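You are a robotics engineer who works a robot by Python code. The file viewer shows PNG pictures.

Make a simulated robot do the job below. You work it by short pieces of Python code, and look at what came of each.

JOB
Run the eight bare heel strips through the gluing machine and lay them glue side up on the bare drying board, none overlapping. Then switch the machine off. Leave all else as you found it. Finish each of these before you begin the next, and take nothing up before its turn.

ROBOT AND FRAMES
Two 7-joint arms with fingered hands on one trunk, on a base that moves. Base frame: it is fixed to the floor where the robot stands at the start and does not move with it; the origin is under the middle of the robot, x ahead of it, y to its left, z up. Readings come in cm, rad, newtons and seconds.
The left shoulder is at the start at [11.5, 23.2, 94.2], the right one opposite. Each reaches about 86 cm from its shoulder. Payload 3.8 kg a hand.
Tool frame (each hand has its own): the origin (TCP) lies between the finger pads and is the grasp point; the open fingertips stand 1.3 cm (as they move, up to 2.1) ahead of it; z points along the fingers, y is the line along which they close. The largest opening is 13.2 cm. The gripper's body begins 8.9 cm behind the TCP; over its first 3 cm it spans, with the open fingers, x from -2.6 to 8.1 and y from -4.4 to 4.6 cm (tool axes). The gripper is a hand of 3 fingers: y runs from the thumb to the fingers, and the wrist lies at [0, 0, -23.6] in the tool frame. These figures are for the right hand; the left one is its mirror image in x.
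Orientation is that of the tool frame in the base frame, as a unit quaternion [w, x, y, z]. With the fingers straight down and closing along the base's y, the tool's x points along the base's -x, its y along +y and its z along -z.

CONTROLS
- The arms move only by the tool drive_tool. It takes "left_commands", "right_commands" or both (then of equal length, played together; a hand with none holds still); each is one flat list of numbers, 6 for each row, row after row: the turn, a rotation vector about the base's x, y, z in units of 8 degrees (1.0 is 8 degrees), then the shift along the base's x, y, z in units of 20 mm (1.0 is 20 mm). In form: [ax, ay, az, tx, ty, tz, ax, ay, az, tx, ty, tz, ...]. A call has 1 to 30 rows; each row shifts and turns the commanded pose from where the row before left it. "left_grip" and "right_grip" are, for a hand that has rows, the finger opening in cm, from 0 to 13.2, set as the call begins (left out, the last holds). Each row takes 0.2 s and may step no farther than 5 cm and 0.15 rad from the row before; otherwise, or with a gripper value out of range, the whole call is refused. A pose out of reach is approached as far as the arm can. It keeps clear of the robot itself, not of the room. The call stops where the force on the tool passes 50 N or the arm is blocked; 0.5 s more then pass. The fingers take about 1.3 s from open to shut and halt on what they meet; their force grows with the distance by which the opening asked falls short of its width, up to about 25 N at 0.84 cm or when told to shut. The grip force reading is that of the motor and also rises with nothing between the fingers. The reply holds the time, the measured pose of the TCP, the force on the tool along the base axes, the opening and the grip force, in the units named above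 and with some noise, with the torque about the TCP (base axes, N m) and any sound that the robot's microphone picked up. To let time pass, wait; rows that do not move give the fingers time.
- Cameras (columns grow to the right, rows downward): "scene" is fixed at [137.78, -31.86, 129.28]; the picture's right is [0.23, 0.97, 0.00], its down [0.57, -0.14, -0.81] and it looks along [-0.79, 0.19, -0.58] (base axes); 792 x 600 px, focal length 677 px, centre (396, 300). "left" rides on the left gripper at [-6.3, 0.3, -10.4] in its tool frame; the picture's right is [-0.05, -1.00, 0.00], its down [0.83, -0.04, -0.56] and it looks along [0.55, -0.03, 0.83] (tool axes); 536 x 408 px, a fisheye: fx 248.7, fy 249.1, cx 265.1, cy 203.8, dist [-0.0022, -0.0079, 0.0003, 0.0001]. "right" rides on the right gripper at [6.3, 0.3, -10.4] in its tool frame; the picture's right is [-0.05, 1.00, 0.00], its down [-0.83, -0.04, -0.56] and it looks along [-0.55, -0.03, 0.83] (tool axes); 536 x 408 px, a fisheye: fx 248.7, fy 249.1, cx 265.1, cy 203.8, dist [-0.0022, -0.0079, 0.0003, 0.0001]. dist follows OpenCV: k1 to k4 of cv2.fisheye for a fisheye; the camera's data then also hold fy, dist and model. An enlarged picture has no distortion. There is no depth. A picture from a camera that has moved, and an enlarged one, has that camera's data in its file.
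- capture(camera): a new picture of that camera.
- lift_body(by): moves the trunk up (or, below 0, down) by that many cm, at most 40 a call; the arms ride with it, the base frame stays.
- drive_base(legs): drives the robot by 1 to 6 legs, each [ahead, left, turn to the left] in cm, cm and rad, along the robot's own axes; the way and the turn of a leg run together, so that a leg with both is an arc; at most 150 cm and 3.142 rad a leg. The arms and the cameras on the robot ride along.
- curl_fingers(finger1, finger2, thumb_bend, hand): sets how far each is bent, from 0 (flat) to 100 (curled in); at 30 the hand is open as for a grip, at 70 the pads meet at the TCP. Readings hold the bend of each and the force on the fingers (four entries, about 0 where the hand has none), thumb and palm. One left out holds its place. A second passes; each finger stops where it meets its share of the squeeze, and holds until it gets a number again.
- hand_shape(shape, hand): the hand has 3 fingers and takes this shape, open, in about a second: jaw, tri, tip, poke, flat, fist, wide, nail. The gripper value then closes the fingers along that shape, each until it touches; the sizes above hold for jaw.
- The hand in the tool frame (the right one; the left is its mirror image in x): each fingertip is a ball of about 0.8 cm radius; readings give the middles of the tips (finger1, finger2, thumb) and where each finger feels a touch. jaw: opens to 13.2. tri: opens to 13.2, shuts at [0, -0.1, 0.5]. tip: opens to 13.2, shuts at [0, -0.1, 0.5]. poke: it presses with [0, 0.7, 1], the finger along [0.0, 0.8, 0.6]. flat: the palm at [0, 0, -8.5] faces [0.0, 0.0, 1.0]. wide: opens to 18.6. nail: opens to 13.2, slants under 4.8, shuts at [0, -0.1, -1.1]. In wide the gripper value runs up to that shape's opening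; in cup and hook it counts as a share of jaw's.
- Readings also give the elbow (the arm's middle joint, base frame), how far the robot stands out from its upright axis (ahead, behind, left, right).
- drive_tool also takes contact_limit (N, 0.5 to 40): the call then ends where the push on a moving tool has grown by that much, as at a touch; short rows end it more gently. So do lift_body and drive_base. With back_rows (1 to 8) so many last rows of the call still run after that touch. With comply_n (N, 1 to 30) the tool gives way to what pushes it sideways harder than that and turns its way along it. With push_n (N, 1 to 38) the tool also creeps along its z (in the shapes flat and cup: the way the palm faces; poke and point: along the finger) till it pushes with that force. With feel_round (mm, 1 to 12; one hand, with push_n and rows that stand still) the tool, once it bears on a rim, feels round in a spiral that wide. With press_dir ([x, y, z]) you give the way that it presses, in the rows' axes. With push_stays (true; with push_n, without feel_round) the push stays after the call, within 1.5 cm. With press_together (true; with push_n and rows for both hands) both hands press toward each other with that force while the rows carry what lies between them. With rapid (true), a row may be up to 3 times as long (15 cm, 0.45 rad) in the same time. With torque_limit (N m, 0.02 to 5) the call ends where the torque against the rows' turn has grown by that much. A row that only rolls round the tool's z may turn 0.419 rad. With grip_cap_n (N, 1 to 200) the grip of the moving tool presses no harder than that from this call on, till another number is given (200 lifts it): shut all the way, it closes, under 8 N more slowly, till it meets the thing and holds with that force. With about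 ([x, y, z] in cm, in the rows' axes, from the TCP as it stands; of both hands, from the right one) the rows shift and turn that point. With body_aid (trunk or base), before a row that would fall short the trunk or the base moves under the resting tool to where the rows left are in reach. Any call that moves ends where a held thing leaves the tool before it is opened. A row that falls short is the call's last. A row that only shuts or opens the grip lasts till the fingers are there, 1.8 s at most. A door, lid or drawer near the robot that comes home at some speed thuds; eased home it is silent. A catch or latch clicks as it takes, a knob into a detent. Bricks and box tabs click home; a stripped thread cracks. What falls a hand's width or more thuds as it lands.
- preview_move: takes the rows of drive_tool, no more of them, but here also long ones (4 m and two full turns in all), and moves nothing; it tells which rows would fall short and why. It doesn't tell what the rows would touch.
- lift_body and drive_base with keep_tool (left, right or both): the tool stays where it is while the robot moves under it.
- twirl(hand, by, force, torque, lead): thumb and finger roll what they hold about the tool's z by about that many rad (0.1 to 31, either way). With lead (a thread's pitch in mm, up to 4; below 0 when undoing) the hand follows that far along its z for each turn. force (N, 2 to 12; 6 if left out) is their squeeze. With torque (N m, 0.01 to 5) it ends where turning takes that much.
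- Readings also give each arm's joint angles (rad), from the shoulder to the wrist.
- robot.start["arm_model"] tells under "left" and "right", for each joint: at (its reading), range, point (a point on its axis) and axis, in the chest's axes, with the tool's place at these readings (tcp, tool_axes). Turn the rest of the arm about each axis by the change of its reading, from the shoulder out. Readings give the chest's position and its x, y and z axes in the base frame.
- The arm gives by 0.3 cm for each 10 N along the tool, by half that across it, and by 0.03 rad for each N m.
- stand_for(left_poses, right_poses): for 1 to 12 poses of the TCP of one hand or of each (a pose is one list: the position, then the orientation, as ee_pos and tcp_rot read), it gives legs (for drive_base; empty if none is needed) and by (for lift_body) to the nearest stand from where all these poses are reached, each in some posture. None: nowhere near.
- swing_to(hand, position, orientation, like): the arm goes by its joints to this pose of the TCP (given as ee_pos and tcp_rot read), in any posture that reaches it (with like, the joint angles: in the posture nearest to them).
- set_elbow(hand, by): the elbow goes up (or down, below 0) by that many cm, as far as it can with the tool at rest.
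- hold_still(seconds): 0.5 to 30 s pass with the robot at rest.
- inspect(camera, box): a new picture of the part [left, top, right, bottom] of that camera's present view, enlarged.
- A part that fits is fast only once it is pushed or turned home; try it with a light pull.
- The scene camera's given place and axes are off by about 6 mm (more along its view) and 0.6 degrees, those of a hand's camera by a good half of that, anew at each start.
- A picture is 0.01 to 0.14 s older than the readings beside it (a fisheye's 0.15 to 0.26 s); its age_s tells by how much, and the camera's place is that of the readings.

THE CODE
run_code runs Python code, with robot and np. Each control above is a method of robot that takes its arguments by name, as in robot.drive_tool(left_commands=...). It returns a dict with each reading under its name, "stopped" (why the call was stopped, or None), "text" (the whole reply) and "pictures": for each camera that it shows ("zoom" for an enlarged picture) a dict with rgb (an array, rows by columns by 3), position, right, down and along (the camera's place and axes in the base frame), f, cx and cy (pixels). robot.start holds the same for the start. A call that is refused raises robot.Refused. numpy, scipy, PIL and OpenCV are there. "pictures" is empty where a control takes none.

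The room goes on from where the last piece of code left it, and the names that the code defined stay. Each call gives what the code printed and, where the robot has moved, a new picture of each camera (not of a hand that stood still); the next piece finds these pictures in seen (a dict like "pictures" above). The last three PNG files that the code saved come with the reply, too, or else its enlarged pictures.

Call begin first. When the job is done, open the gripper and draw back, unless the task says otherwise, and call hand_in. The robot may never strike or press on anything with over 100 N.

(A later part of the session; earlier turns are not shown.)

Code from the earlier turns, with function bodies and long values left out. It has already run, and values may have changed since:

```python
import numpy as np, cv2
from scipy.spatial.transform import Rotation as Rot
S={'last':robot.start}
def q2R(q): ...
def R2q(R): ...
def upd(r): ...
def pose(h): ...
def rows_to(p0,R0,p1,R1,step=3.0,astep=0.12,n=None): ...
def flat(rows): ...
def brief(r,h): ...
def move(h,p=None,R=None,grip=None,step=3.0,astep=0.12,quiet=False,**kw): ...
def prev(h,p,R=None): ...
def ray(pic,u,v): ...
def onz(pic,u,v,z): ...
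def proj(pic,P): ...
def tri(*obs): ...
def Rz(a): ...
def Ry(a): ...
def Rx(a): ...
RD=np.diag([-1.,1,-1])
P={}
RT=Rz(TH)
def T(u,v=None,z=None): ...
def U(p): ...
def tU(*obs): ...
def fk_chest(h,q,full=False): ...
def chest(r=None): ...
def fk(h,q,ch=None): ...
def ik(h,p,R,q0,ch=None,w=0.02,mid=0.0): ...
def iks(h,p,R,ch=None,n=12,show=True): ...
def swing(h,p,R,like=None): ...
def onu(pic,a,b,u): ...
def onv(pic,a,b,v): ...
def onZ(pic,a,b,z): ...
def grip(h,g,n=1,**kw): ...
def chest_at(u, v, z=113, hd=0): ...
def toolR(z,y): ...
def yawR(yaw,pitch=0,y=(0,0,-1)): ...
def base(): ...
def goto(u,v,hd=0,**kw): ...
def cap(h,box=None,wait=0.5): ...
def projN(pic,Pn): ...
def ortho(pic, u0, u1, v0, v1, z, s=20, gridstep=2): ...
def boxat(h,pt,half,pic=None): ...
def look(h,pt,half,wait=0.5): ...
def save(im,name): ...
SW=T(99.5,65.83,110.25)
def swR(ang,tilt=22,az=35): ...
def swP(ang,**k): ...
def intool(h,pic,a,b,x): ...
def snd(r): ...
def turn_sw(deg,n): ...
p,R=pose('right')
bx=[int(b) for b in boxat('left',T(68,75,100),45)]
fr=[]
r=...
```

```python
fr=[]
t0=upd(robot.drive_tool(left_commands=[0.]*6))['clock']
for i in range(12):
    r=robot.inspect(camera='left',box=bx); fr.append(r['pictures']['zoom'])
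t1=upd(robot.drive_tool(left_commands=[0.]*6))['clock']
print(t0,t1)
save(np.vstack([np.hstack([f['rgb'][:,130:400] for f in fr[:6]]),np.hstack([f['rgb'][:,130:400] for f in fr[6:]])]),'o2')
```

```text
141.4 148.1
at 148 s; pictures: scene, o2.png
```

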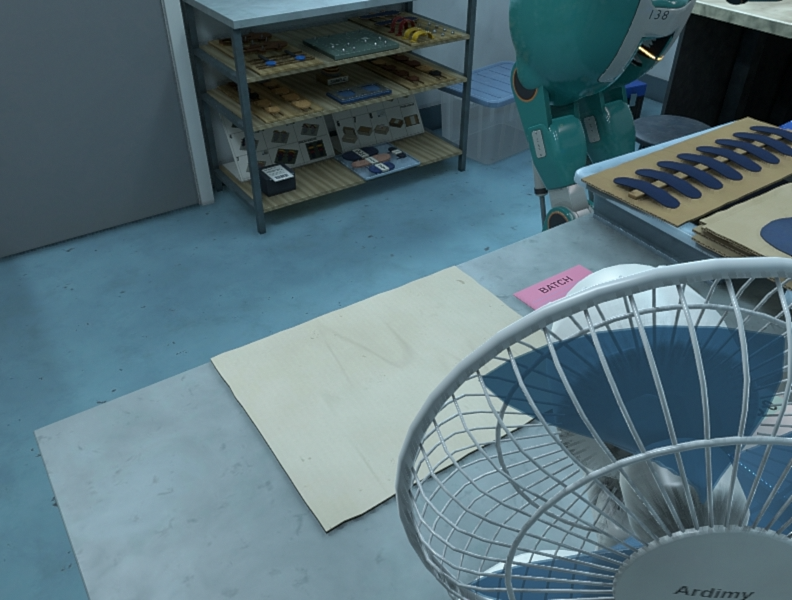

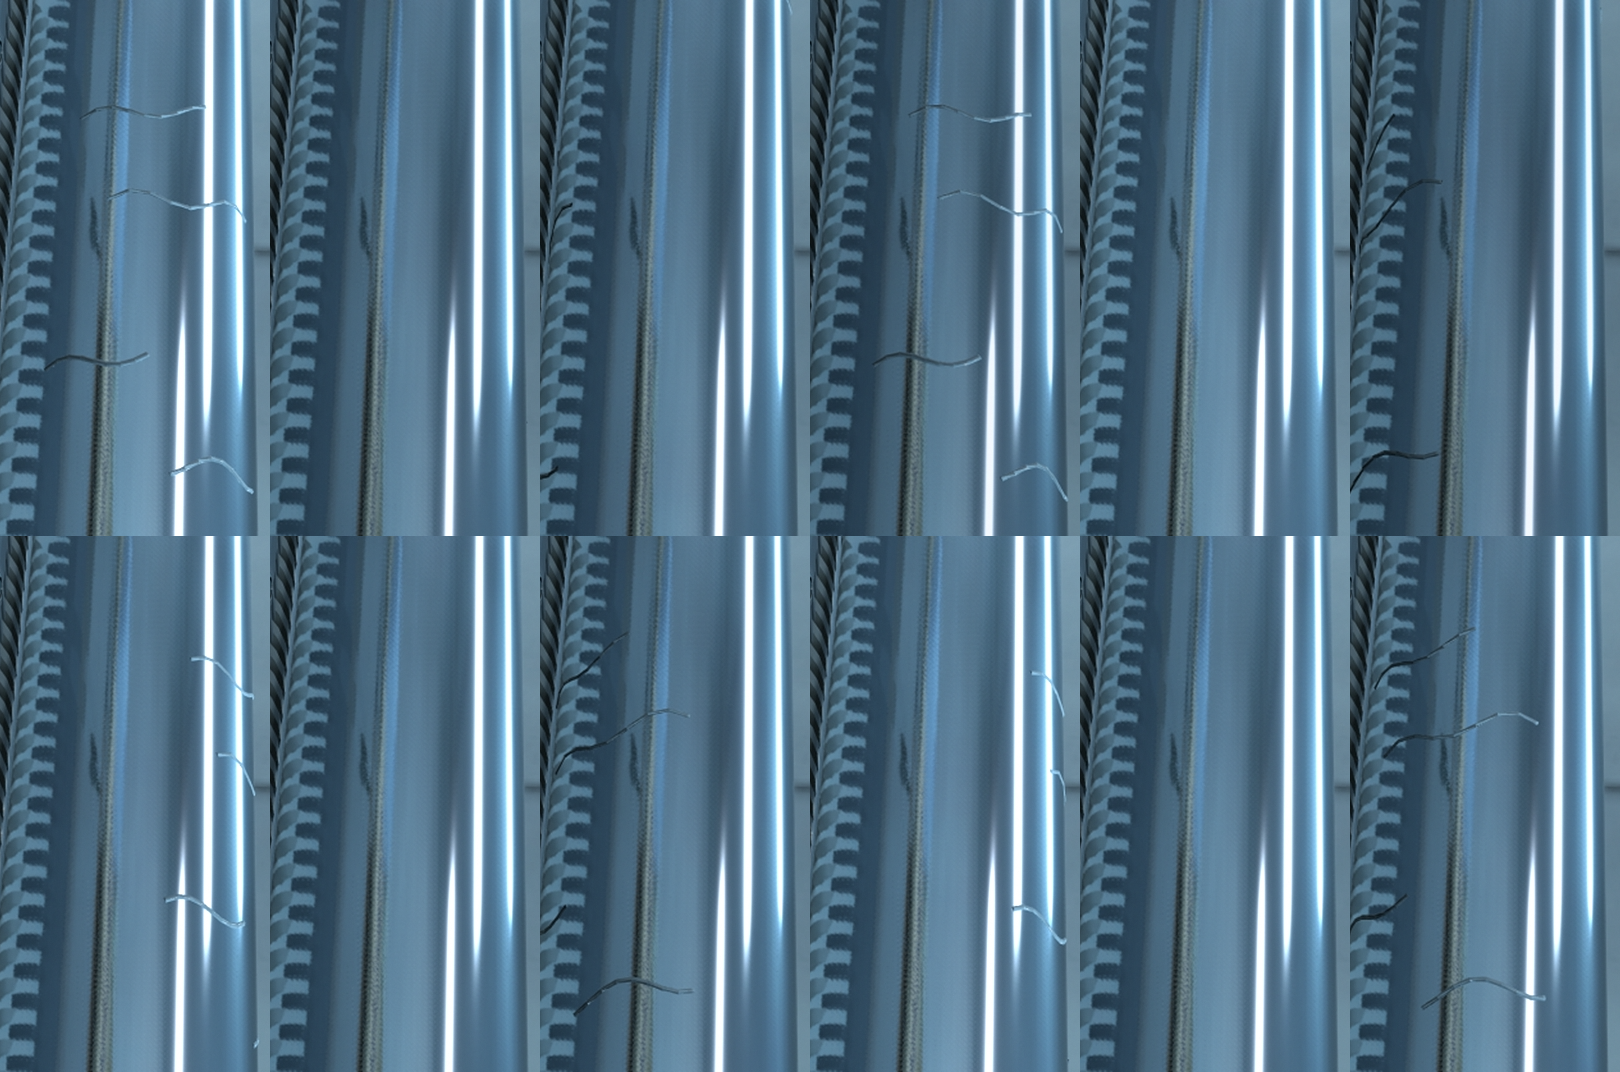

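```python
def strips(pic,u0,u1,v0,v1,z,s=20,thr=None,minA=8):
    im=ortho(pic,u0,u1,v0,v1,z,s,0); f=cv2.GaussianBlur(im,(0,0),1).astype(float)
    m=((f[...,2]-f[...,1]>12)&(f[...,2]>1.3*f[...,1])&(f[...,2]>1.5*f[...,0])).astype('u1')
    m=cv2.morphologyEx(m,cv2.MORPH_OPEN,np.ones((5,5),'u1'))
    n,lab,st,c=cv2.connectedComponentsWithStats(m); out=[]
    for i in range(1,n):
        if st[i,4]/s/s<minA: continue
        yy,xx=np.nonzero(lab==i); pts=np.c_[u1-(yy+.5)/s,v1-(xx+.5)/s]; mu=pts.mean(0)
        w,V=np.linalg.eigh(np.cov((pts-mu).T)); a=V[:,1]
        if (abs(a[0])>abs(a[1]) and a[0]<0) or (abs(a[0])<=abs(a[1]) and a[1]<0): a=-a
        b=np.array([-a[1],a[0]]); l=(pts-mu)@a; t=(pts-mu)@b
        out.append(dict(c=mu,ang=float(np.degrees(np.arctan2(a[1],a[0]))),e0=mu+a*l.min(),e1=mu+a*l.max(),L=float(np.ptp(l)),W=float(np.percentile(t,99)-np.percentile(t,1)),A=st[i,4]/s/s))
        cs,_=cv2.findContours((lab==i).astype('u1'),cv2.RETR_EXTERNAL,cv2.CHAIN_APPROX_NONE); cv2.drawContours(im,cs,-1,(255,0,0),1)
    out.sort(key=lambda o:-o['c'][1])
    for o in out: print('  strip c',o['c'],'ang %.1f L %.1f W %.2f A %.1f'%(o['ang'],o['L'],o['W'],o['A']),o['e0'],o['e1'])
    return out,im
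move('right',T(58,34,100),RT@RD)
upd(robot.hand_shape(shape='nail',hand='right'))
move('right',T(68,35,96),RT@RD,grip=9)
P['k']=cap('right',[160,40,380,230])
o,im=strips(P['k'],56,73,22,40,84.2,s=30); save(im,'o1')
```

```text
right t=151.8 pos [41.82 52.44 99.99] F [-0.1  0.3 -0.9] gap 2.9 gf 0.1 stop None
   err [-0.14 -0.09 -0.01] ang 0.007 j [ 1.76  1.2  -1.03  1.85  1.75 -1.76 -0.49]
right t=154.8 pos [50.99 56.95 95.63] F [0.3 0.2 0.5] gap 9.43 gf 1.2 stop None
   err [ 0.05 -0.09 -0.37] ang 0.006 j [ 1.74  0.96 -1.1   1.4   1.57 -1.7  -0.76]
  strip c [64.23 35.09] ang 0.6 L 10.7 W 2.92 A 29.9 [58.88 35.03] [69.55 35.15]
  strip c [64.26 30.08] ang 0.5 L 10.6 W 2.93 A 29.9 [58.95 30.04] [69.58 30.13]
  strip c [65.54 25.38] ang -6.9 L 10.4 W 2.93 A 20.2 [59.37 26.13] [69.65 24.88]
at 156 s; pictures: scene, right, o1.png
```

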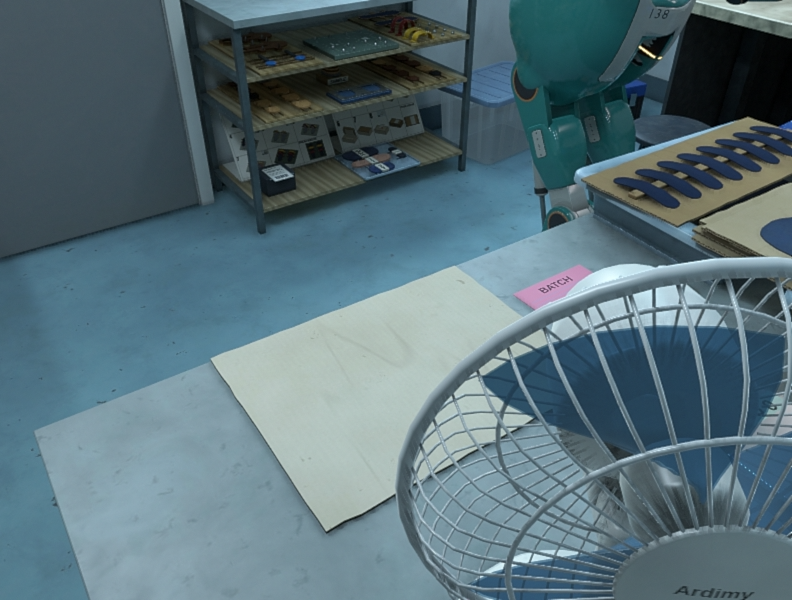

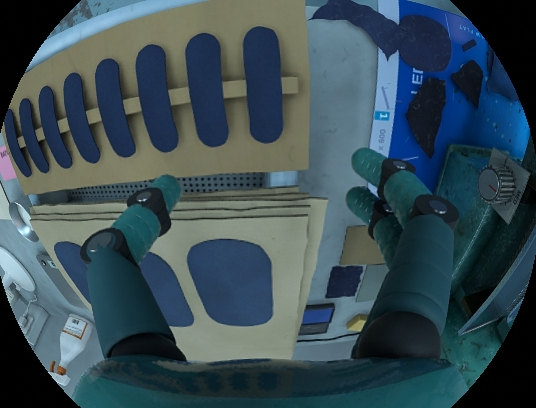

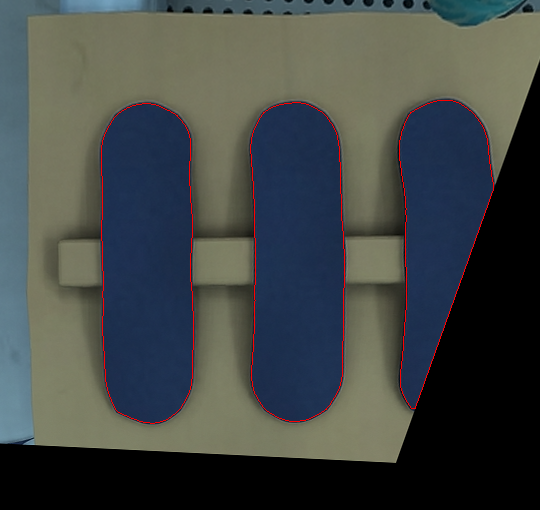

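```python
z=cap('right',[462,145,536,225],0); save(np.ascontiguousarray(np.rot90(z['rgb'],1)),'o1')
```

```text
at 158 s; pictures: o1.png
```

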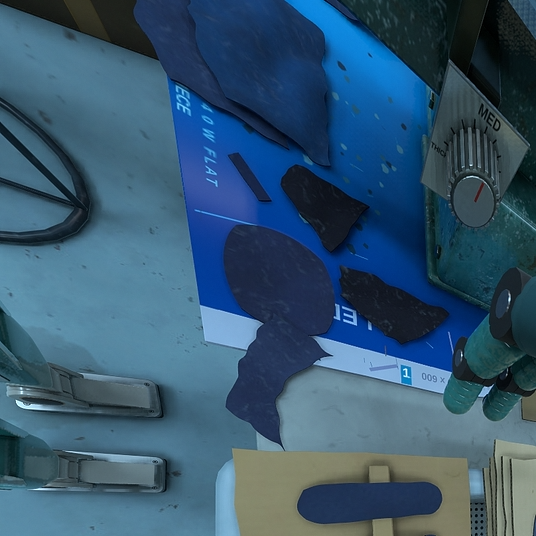

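```python
def fine(h,p,R,tol=0.08,n=2,**kw):
    for i in range(n):
        p1,R1=pose(h)
        if np.linalg.norm(p1-p)<tol: break
        move(h,p,R,quiet=True,**kw); upd(robot.hold_still(seconds=0.5))
    print(h,'at',U(pose(h)[0]))
move('right',T(61.2,35.3,88),RT@RD,grip=4.0)
move('right',T(61.2,35.3,85.0),RT@RD,step=1)
r=upd(robot.hold_still(seconds=0.5)); print(U(r['right_ee_pos']),r['right_fingertips'],r['right_finger_gap'])
P['k1']=cap('right',[165,110,365,290],0)
```

```text
right t=161.7 pos [44.21 55.08 88.  ] F [ 0.1 -0.6  0.7] gap 4.62 gf 0.0 stop None
   err [-0.27  0.19  0.  ] ang 0.007 j [ 1.55  1.05 -1.11  1.75  1.51 -1.59 -0.53]
right t=163.3 pos [44.61 54.83 85.34] F [ 0.1 -0.4 -0.4] gap 3.99 gf 0.0 stop None
   err [ 0.13 -0.06  0.34] ang 0.007 j [ 1.54  1.04 -1.16  1.73  1.48 -1.52 -0.56]
[61.21 35.27 85.03] [[1.21, 2.84, -1.11], [-1.16, 2.84, -1.08], [-0.01, -2.92, -1.09]] 3.99
at 165 s; pictures: scene, right, 205_zoom.png
```

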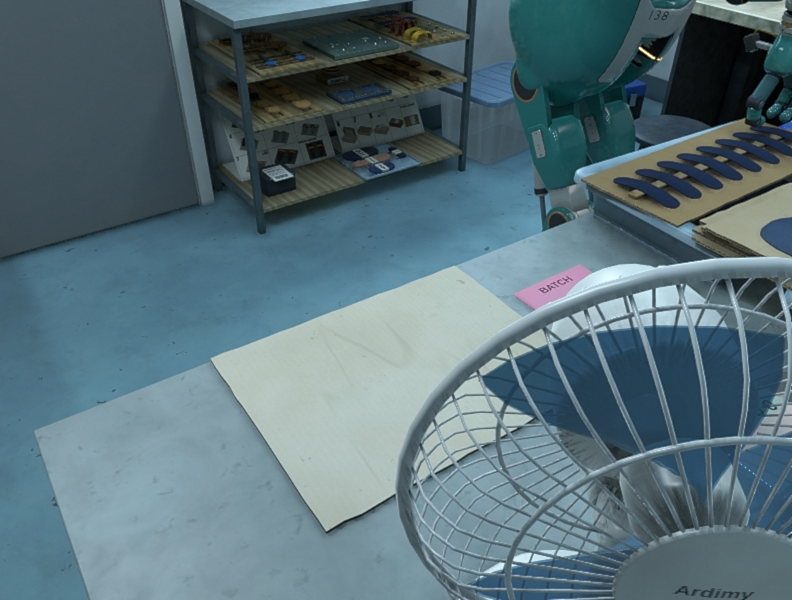

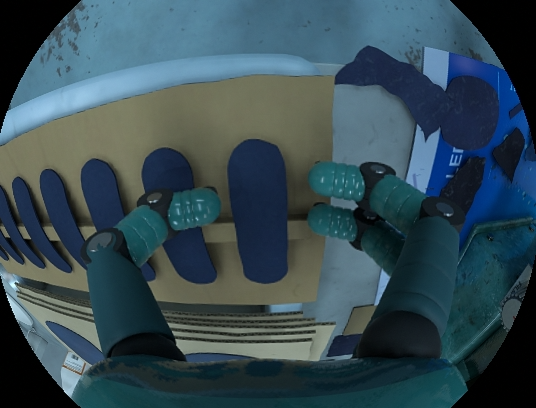

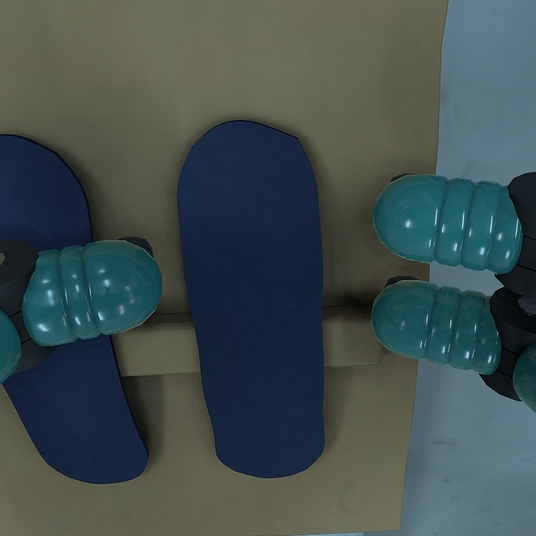

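```python
def tipsW(h,r=None):
    r=r or S['last']; p=np.array(r[h+'_ee_pos']); R=q2R(r[h+'_tcp_rot']); return [p+R@np.array(t) for t in r[h+'_fingertips']]
for t,uv in zip(tipsW('right'),[(417,218),(411,319),(117,285)]):
    print(U(t),proj(P['k1'],t),uv,onZ(P['k1'],*uv,t[2]))
print('edges at u=61.2',onZ(P['k1'],180,220,84.25),onZ(P['k1'],319,220,84.25),'neigh',onZ(P['k1'],92,220,84.25))
r=move('right',T(61.2,35.3,82.8),RT@RD,step=0.2,contact_limit=2.0)
r=upd(robot.hold_still(seconds=0.5)); print(U(r['right_ee_pos']),r['right_ft_force'],r['right_finger forces'],r['right_fingertips']); snd(r)
P['k2']=cap('right',[165,110,365,290],0)
z=cap('scene',[700,60,792,170],0)
```

```text
[60.   38.1  86.14] [423.06 217.61] (417, 218) [60.   38.   86.14]
[62.37 38.11 86.1 ] [411.82 323.49] (411, 319) [62.26 38.09 86.1 ]
[61.24 32.35 86.13] [111.03 288.83] (117, 285) [61.16 32.48 86.13]
edges at u=61.2 [60.82 33.48 84.25] [60.96 36.41 84.25] neigh [60.73 31.62 84.25]
right t=169.5 pos [44.58 54.78 83.61] F [ 0.2 -0.8 -0.3] gap 4.01 gf 0.0 stop stopped in row 10 (right hand): the force on the tool changed by as much as was asked; the commanded pose now lies on the row's line, as far along as the tool got
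   err [ 0.1  -0.11  0.81] ang 0.007 j [ 1.51  1.04 -1.17  1.73  1.45 -1.49 -0.55]
[61.26 35.16 83.62] [0.7, -0.4, 0.2] [0.1, 0.2, 0.0, 0.0, 0.0, 0.0] [[1.21, 2.84, -1.11], [-1.16, 2.84, -1.08], [-0.01, -2.92, -1.09]]
at 172 s; pictures: scene, right, 209_zoom.png, 210_zoom.png
```

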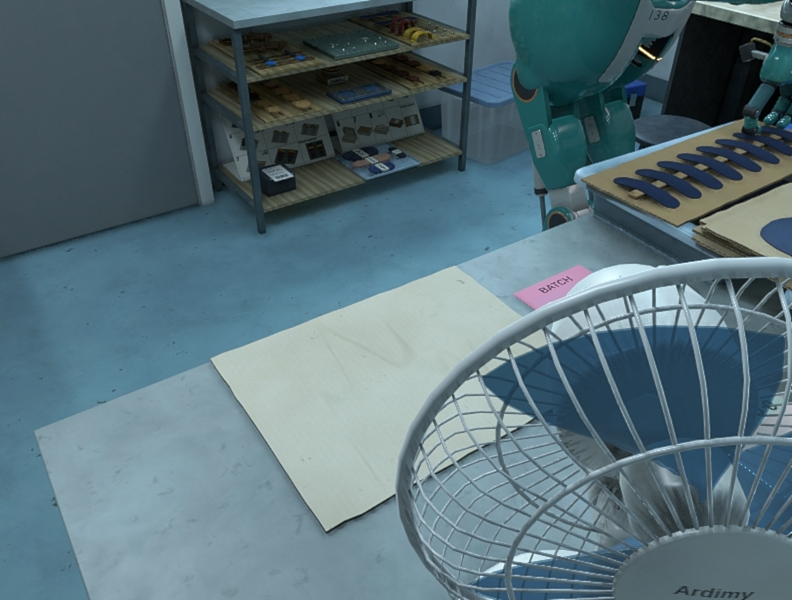

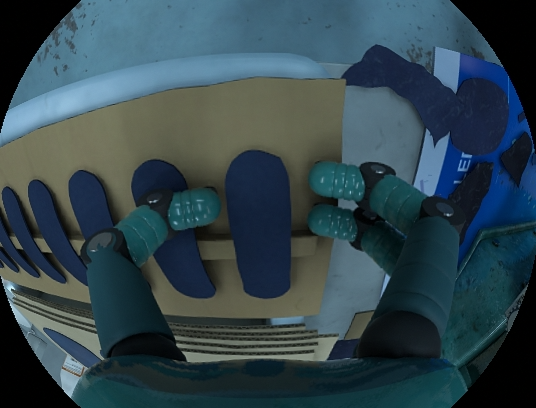

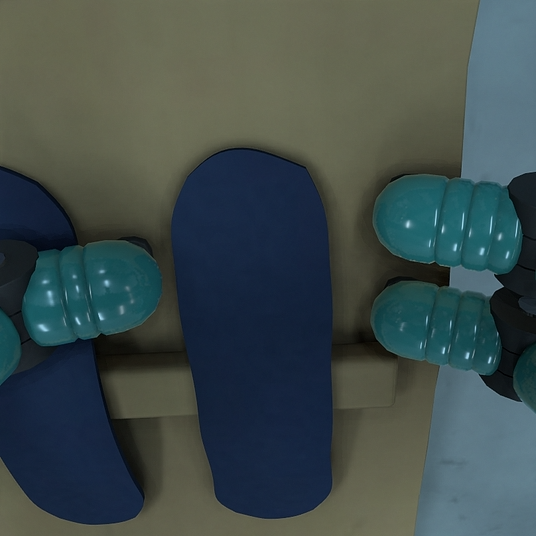

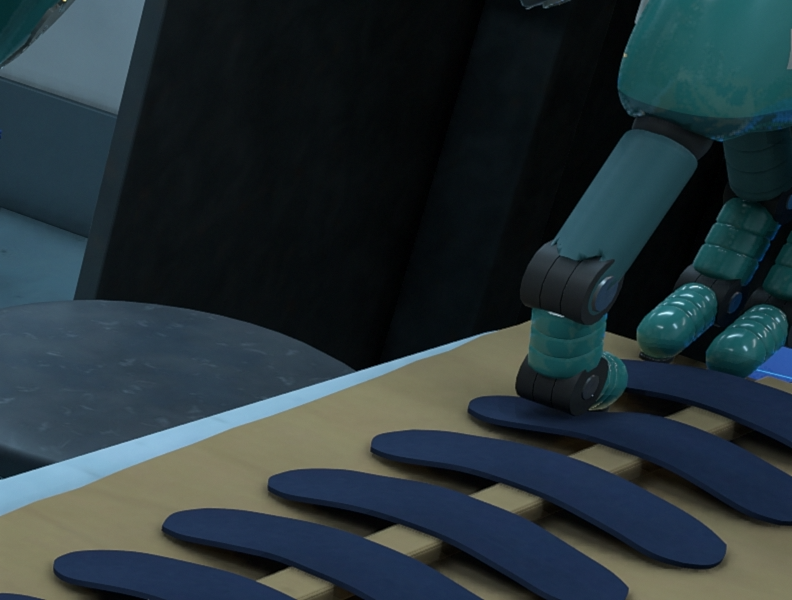

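```python
r=upd(robot.drive_tool(right_commands=[0.]*6*4,push_n=1.5)); brief(r,'right'); print(U(r['right_ee_pos']),r['right_finger forces']); snd(r)
r=upd(robot.drive_tool(right_commands=[0.]*6*5,right_grip=2.4,grip_cap_n=2,push_n=1.5)); brief(r,'right'); print(U(r['right_ee_pos']),r['right_finger forces'],r['right_fingertips']); snd(r)
P['k3']=cap('right',[165,110,365,290],0.5)
z=cap('scene',[700,60,792,170],0)
```

```text
right t=174.8 pos [44.58 54.8  83.59] F [0.9 0.  2.8] gap 4.0 gf 0.1 stop None
[61.26 35.18 83.59] [1.0, 1.8, 0.1, 0.0, 0.0, 0.0]
   >> right_touch: [[1.41, 2.3, -0.3], [-0.89, 2.37, -0.28], -]
right t=176.8 pos [44.69 54.79 83.49] F [0.  0.7 1.7] gap 2.39 gf 1.6 stop None
[61.36 35.14 83.49] [0.4, 1.1, 0.1, 0.1, 0.0, 0.0] [[1.12, 1.81, -1.06], [-1.25, 1.89, -1.05], [0.01, -2.18, -1.14]]
   >> right_touch: [[1.13, 1.75, -0.37], [-1.01, 1.63, -0.27], -]
at 179 s; pictures: scene, right, 215_zoom.png, 216_zoom.png
```

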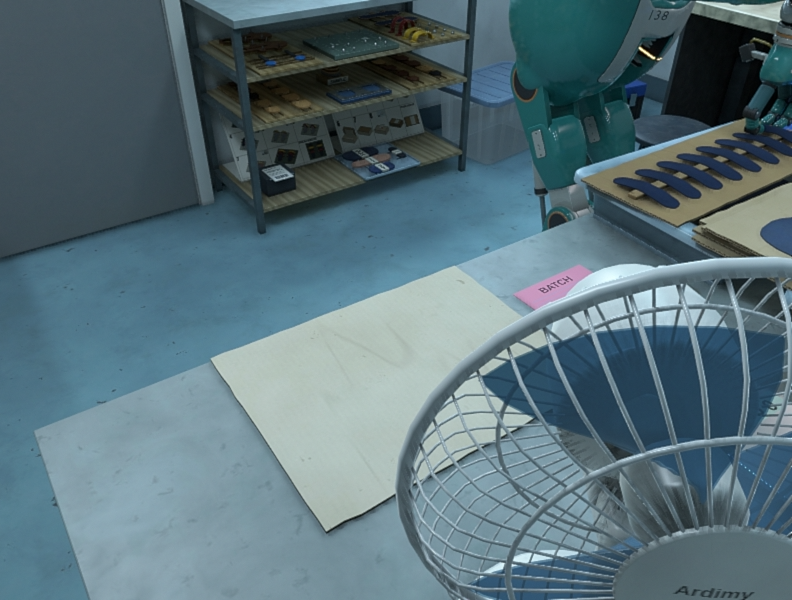

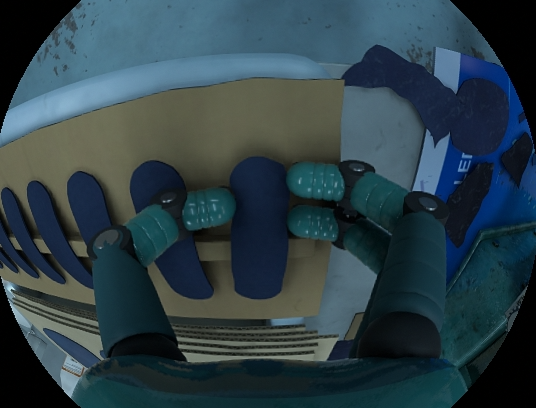

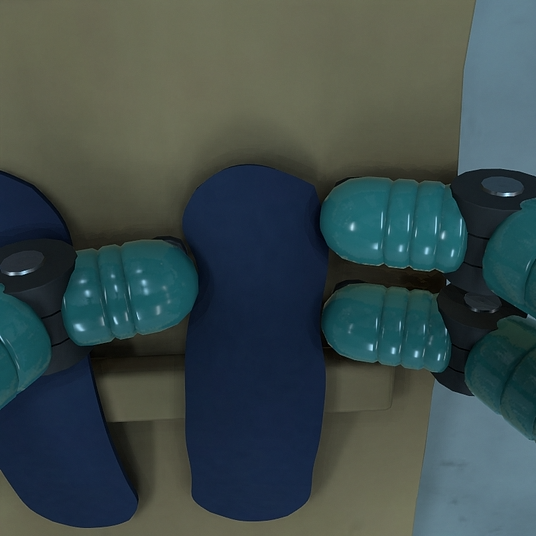

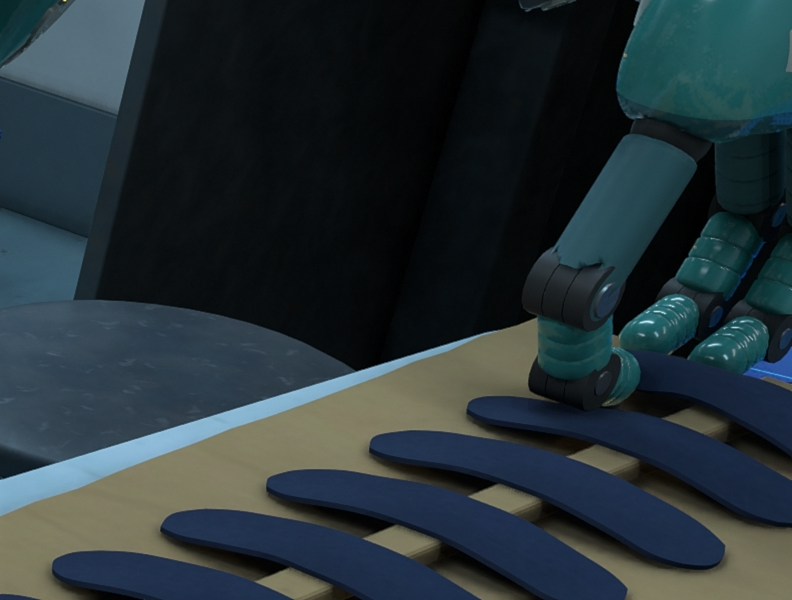

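```python
r=upd(robot.drive_tool(right_commands=[0,0,0,0,0,0.15]*7)); brief(r,'right'); print(U(r['right_ee_pos']),r['right_finger forces'],r['right_fingertips']); snd(r)
P['k4']=cap('right',[165,110,365,290],0.5)
z=cap('scene',[700,60,792,170],0)
```

```text
right t=182.9 pos [44.61 54.76 85.72] F [ 0.5 -0.3  0.2] gap 2.31 gf 0.7 stop None
[61.27 35.14 85.72] [0.0, 0.1, 0.0, 0.0, 0.0, 0.0] [[1.12, 1.81, -1.06], [-1.17, 1.81, -1.12], [0.01, -2.18, -1.14]]
at 185 s; pictures: scene, right, 220_zoom.png, 221_zoom.png
```

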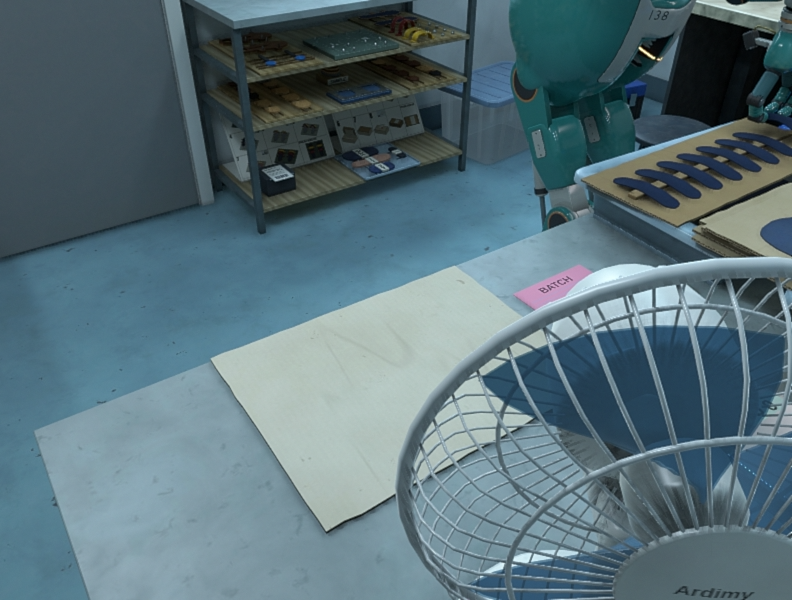

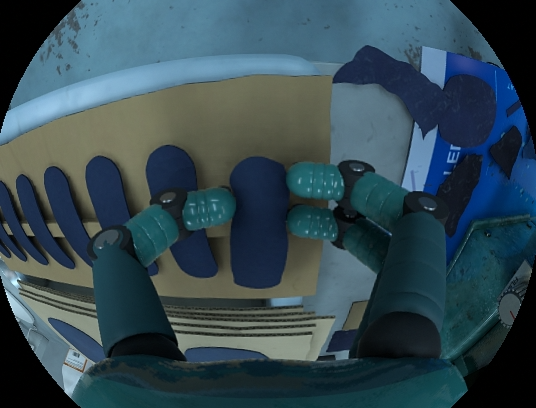

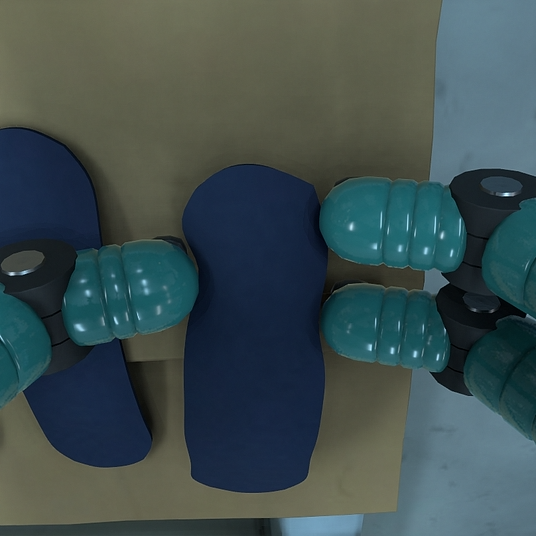

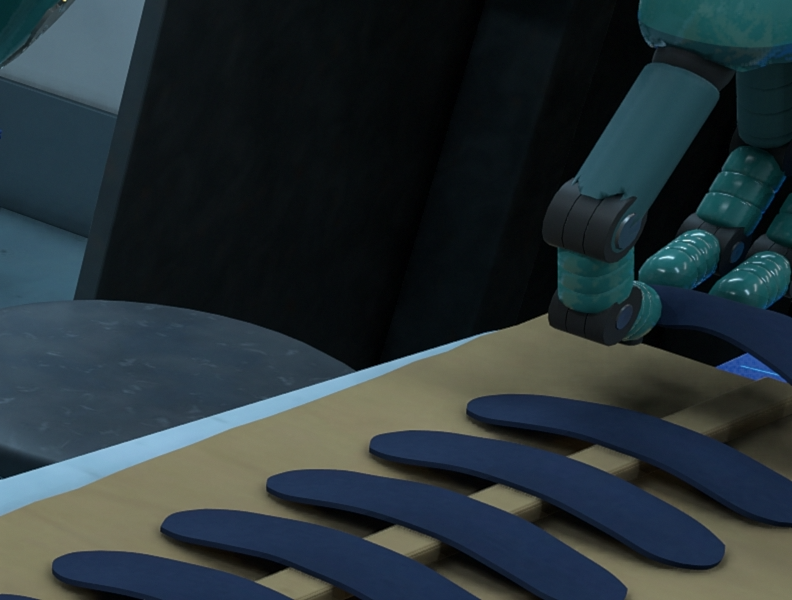

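```python
r=upd(robot.drive_tool(right_commands=[0,0,0,0,0,0.25]*10)); brief(r,'right'); print(U(r['right_ee_pos']),r['right_finger forces'],r['right_fingertips']); snd(r)
P['k5']=cap('right',[165,110,365,290],1.5)
z=cap('scene',[700,40,792,150],0)
```

```text
right t=189.4 pos [44.54 54.79 90.61] F [ 0.3 -0.5 -0.4] gap 2.31 gf 0.8 stop None
[61.22 35.19 90.61] [0.0, 0.1, 0.1, 0.0, 0.0, 0.0] [[1.12, 1.81, -1.06], [-1.17, 1.81, -1.12], [0.01, -2.18, -1.14]]
at 193 s; pictures: scene, right, 225_zoom.png, 226_zoom.png
```

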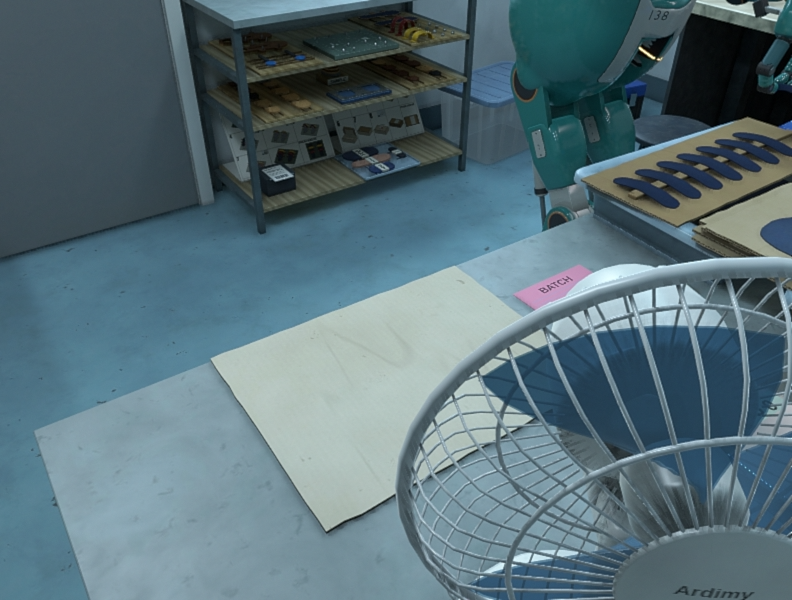

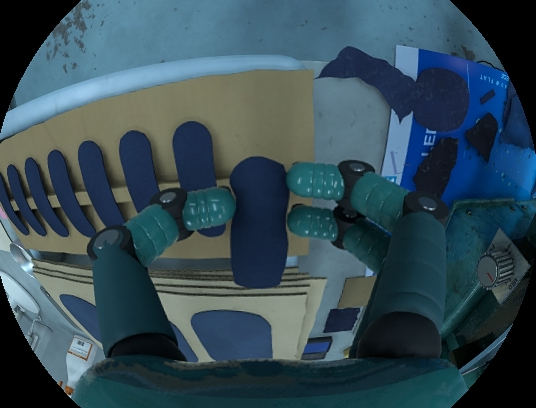

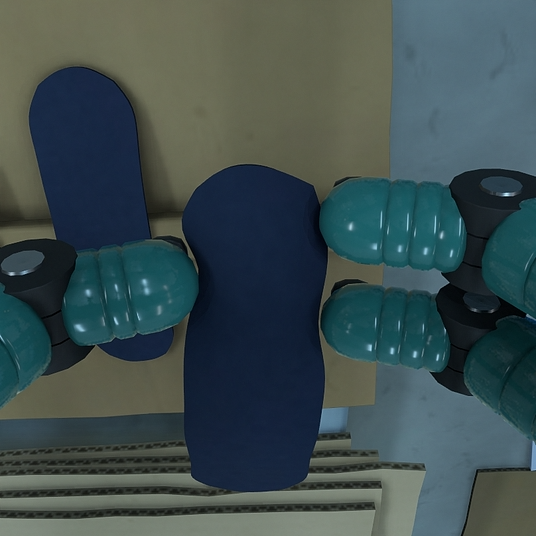

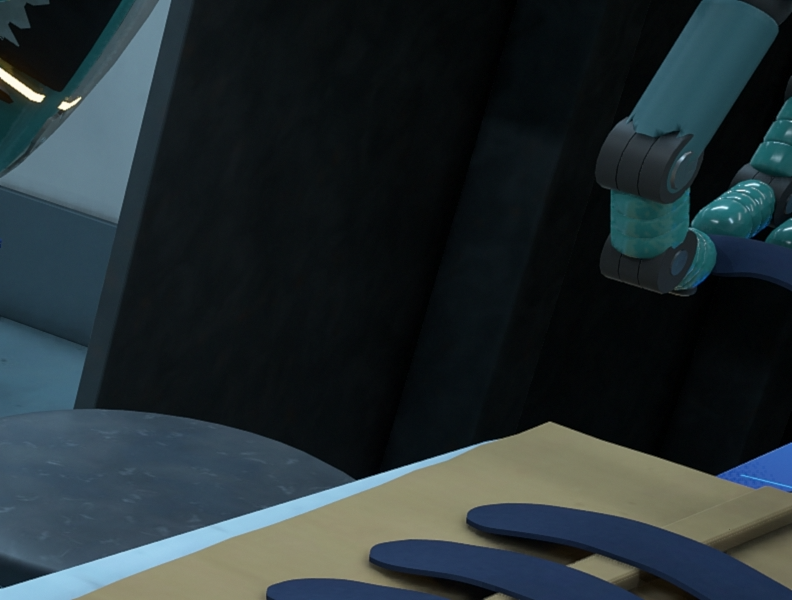

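```python
RF=RT@Rz(90)@RD
move('right',T(62,40,103),RT@Rz(30)@RD,step=1.5,astep=0.07)
move('right',T(63,61,101.5),RF,step=1.5,astep=0.07)
P['m1']=cap('right',[165,110,365,330],0.5)
P['m1l']=look('left',T(63,72,99),60,0)
```

```text
right t=196.8 pos [ 43.65  59.59 103.14] F [ 0.2 -0.4  0.1] gap 2.3 gf 0.3 stop None
   err [0.1  0.03 0.14] ang 0.006 j [ 1.9   0.99 -1.1   1.6   1.74 -1.8  -1.02]
right t=200.8 pos [ 36.75  79.5  101.46] F [0.6 0.2 0.6] gap 2.3 gf 0.2 stop None
   err [-0.21 -0.03 -0.04] ang 0.009 j [ 2.05  0.39 -1.14  1.11  1.62 -1.77 -1.97]
at 203 s; pictures: scene, right, 231_zoom.png, 233_zoom.png
```

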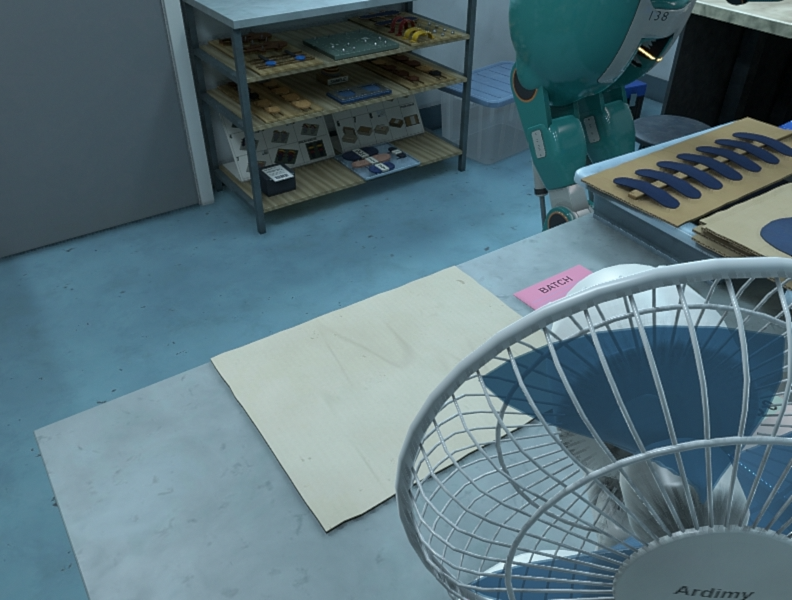

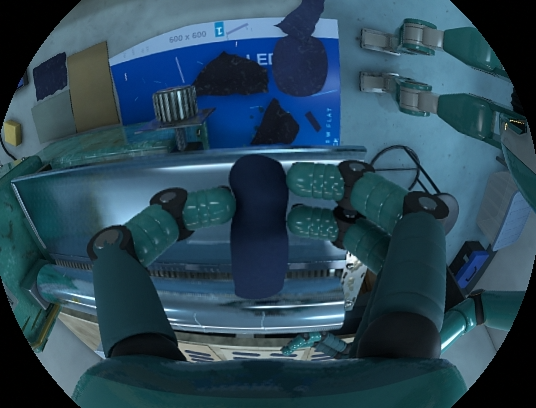

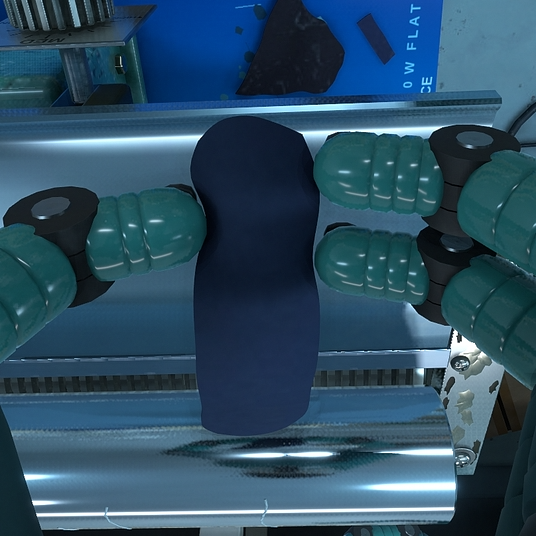

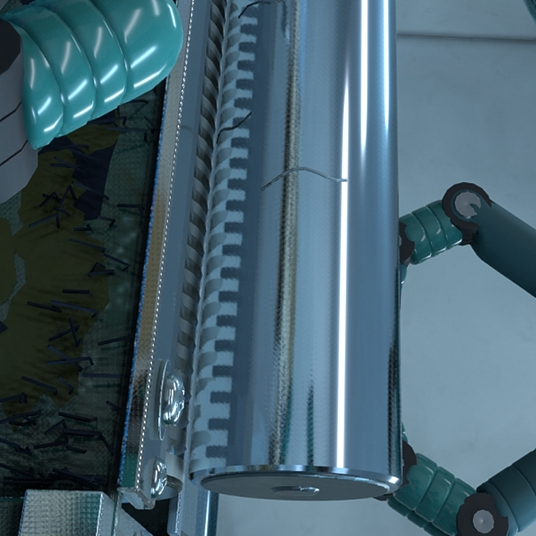

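```python
def Rax(ax,deg): return Rot.from_rotvec(np.radians(deg)*np.array(ax,float)/np.linalg.norm(ax)).as_matrix()
def catchR(yaw=-15,roll=8):
    R=yawR(yaw); return R@Rz(roll)
r=upd(robot.curl_fingers(finger1=70,finger2=70,thumb_bend=50,hand='left')); print(r['left_fingertips'],r['left_bend'])
Rc=catchR(); print([U(Rc@np.array(t)) for t in r['left_fingertips']])
```

```text
[[-1.2, 0.96, 0.5], [1.24, 0.95, 0.43], [0.04, -4.17, 0.43]] [69.0, 69.0, 50.0]
[array([ 0.83,  1.15, -0.78]), array([ 0.13, -1.17, -1.11]), array([ 0.25, -0.71,  4.12])]
at 207 s; pictures: scene, left
```

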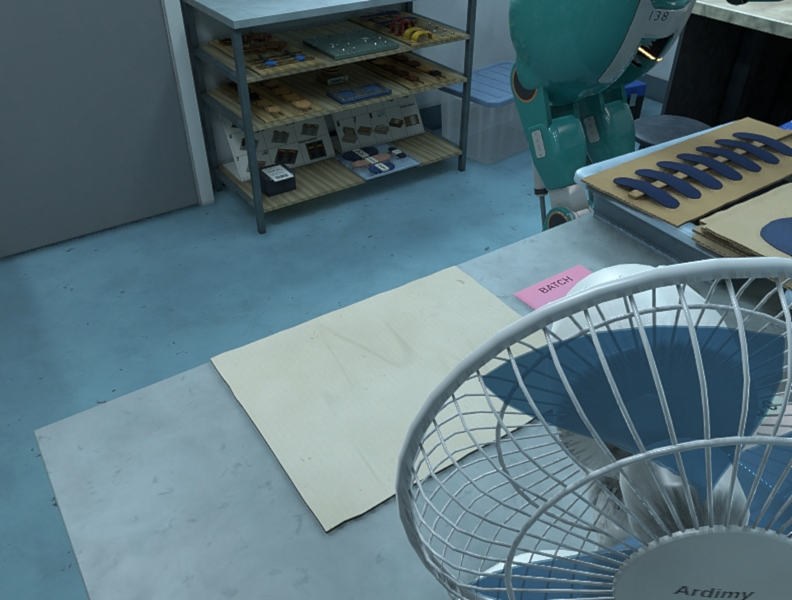

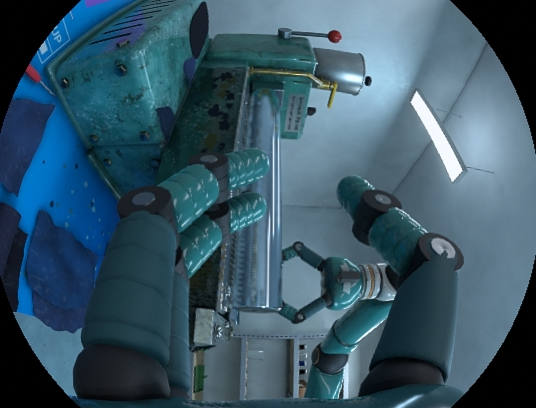

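```python
Rc=catchR(-15,-8)
move('left',T(62.1,86,96.75),Rc,step=1.5)
r=move('left',T(62.1,82.9,96.75),Rc,step=0.5,contact_limit=2.5)
r=upd(robot.hold_still(seconds=0.5)); print([U(t) for t in tipsW('left')],r['left_finger forces']); snd(r)
P['n1']=look('left',T(62.5,80.5,97),70,0)
print(U(P['n1']['position']))
im=P['n1']['rgb'].copy()
for u in np.arange(56,72,1.0):
    a=proj(P['n1'],T(u,80.25,97.1)); cv2.circle(im,(int(a[0]),int(a[1])),2,(255,0,0),-1)
for t in tipsW('left'):
    a=proj(P['n1'],t); cv2.circle(im,(int(a[0]),int(a[1])),3,(255,255,0),-1)
save(np.ascontiguousarray(np.rot90(im,1)),'o1')
```

```text
left t=210.0 pos [ 27.23 102.58  96.76] F [ 0.  -0.3  0.5] gap 3.59 gf 0.1 stop None
   err [0.07 0.04 0.01] ang 0.002 j [ 0.15  0.47  0.32  2.26 -2.28  0.56 -0.09]
left t=212.1 pos [28.26 99.59 96.77] F [ 0.7 -0.3  1. ] gap 3.59 gf 0.1 stop None
   err [-0.01 -0.06  0.02] ang 0.002 j [ 0.18  0.37  0.27  2.31 -2.4   0.62 -0.08]
[array([62.82, 83.78, 95.83]), array([62.25, 81.5 , 96.21]), array([ 62.64,  83.26, 100.9 ])] [0.0, 0.1, 0.0, 0.1, 0.1, 0.0]
[53.75 91.53 95.42]
at 214 s; pictures: scene, left, o1.png
```

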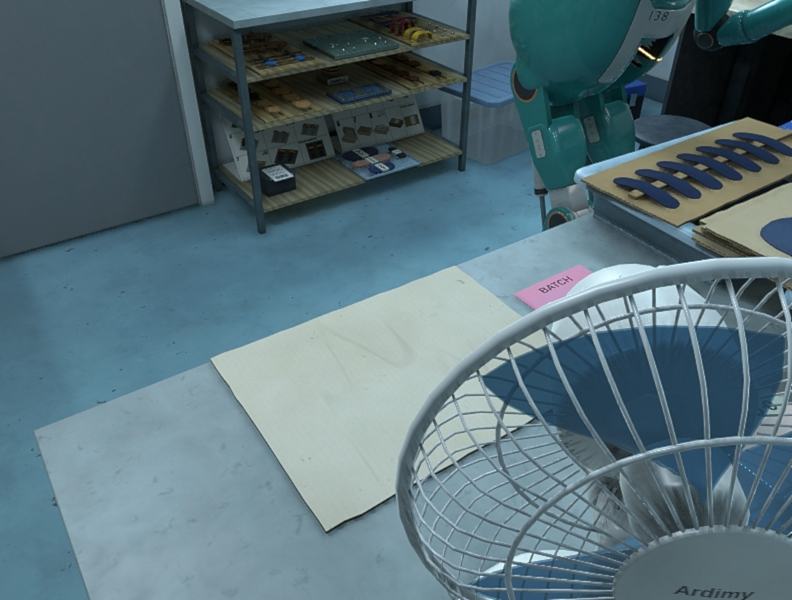

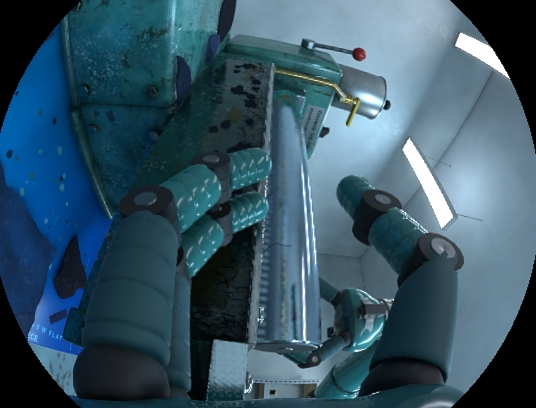

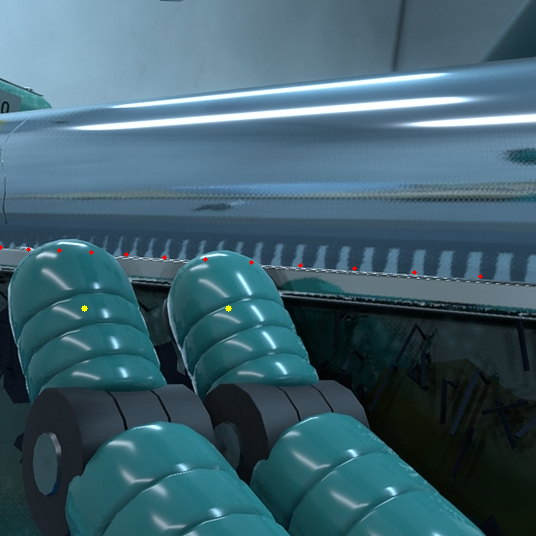

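```python
move('left',T(62.1,82.9,96.4),Rc,step=0.5)
move('right',T(63,61.6,99.0),RF,step=0.6)
move('right',T(63,62.4,97.6),RF,step=0.4,contact_limit=2.5)
r=upd(robot.hold_still(seconds=0.5)); print([U(t) for t in tipsW('left')]); print(U(r['right_ee_pos']),r['right_finger forces'])
P['m2']=cap('right',[165,110,365,330],0)
o,im=strips(P['m2'],55,71,57,77,97.35,s=30); save(ortho(P['m2'],55,71,57,77,97.3,s=35,gridstep=1),'o1'); save(P['m2']['rgb'],'o2')
```

```text
left t=216.9 pos [28.28 99.58 96.4 ] F [-0.9  0.   0.8] gap 3.59 gf 0.1 stop None
   err [ 0.01 -0.07  0.  ] ang 0.002 j [ 0.18  0.37  0.27  2.3  -2.4   0.6  -0.09]
right t=218.6 pos [36.81 80.06 98.98] F [ 0.1  0.8 -0.2] gap 2.3 gf 0.5 stop None
   err [ 0.07 -0.03 -0.02] ang 0.007 j [ 2.01  0.37 -1.17  1.1   1.61 -1.72 -1.96]
right t=220.4 pos [36.28 80.74 97.4 ] F [0.1 0.  1.1] gap 2.3 gf 0.9 stop None
   err [-0.17 -0.09 -0.2 ] ang 0.007 j [ 2.    0.34 -1.18  1.09  1.59 -1.71 -1.96]
[array([62.83, 83.77, 95.49]), array([62.27, 81.5 , 95.87]), array([ 62.66,  83.25, 100.56])]
[62.8  62.38 97.43] [0.1, 0.0, 0.1, 0.0, 0.1, 0.1]
  strip c [63.64 75.07] ang -0.0 L 15.0 W 3.43 A 47.3 [56.02 75.07] [70.98 75.06]
  strip c [63.98 66.49] ang 74.0 L 16.2 W 12.48 A 87.9 [61.45 57.63] [65.89 73.17]
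at 222 s; pictures: scene, right, left, o1.png, o2.png
```

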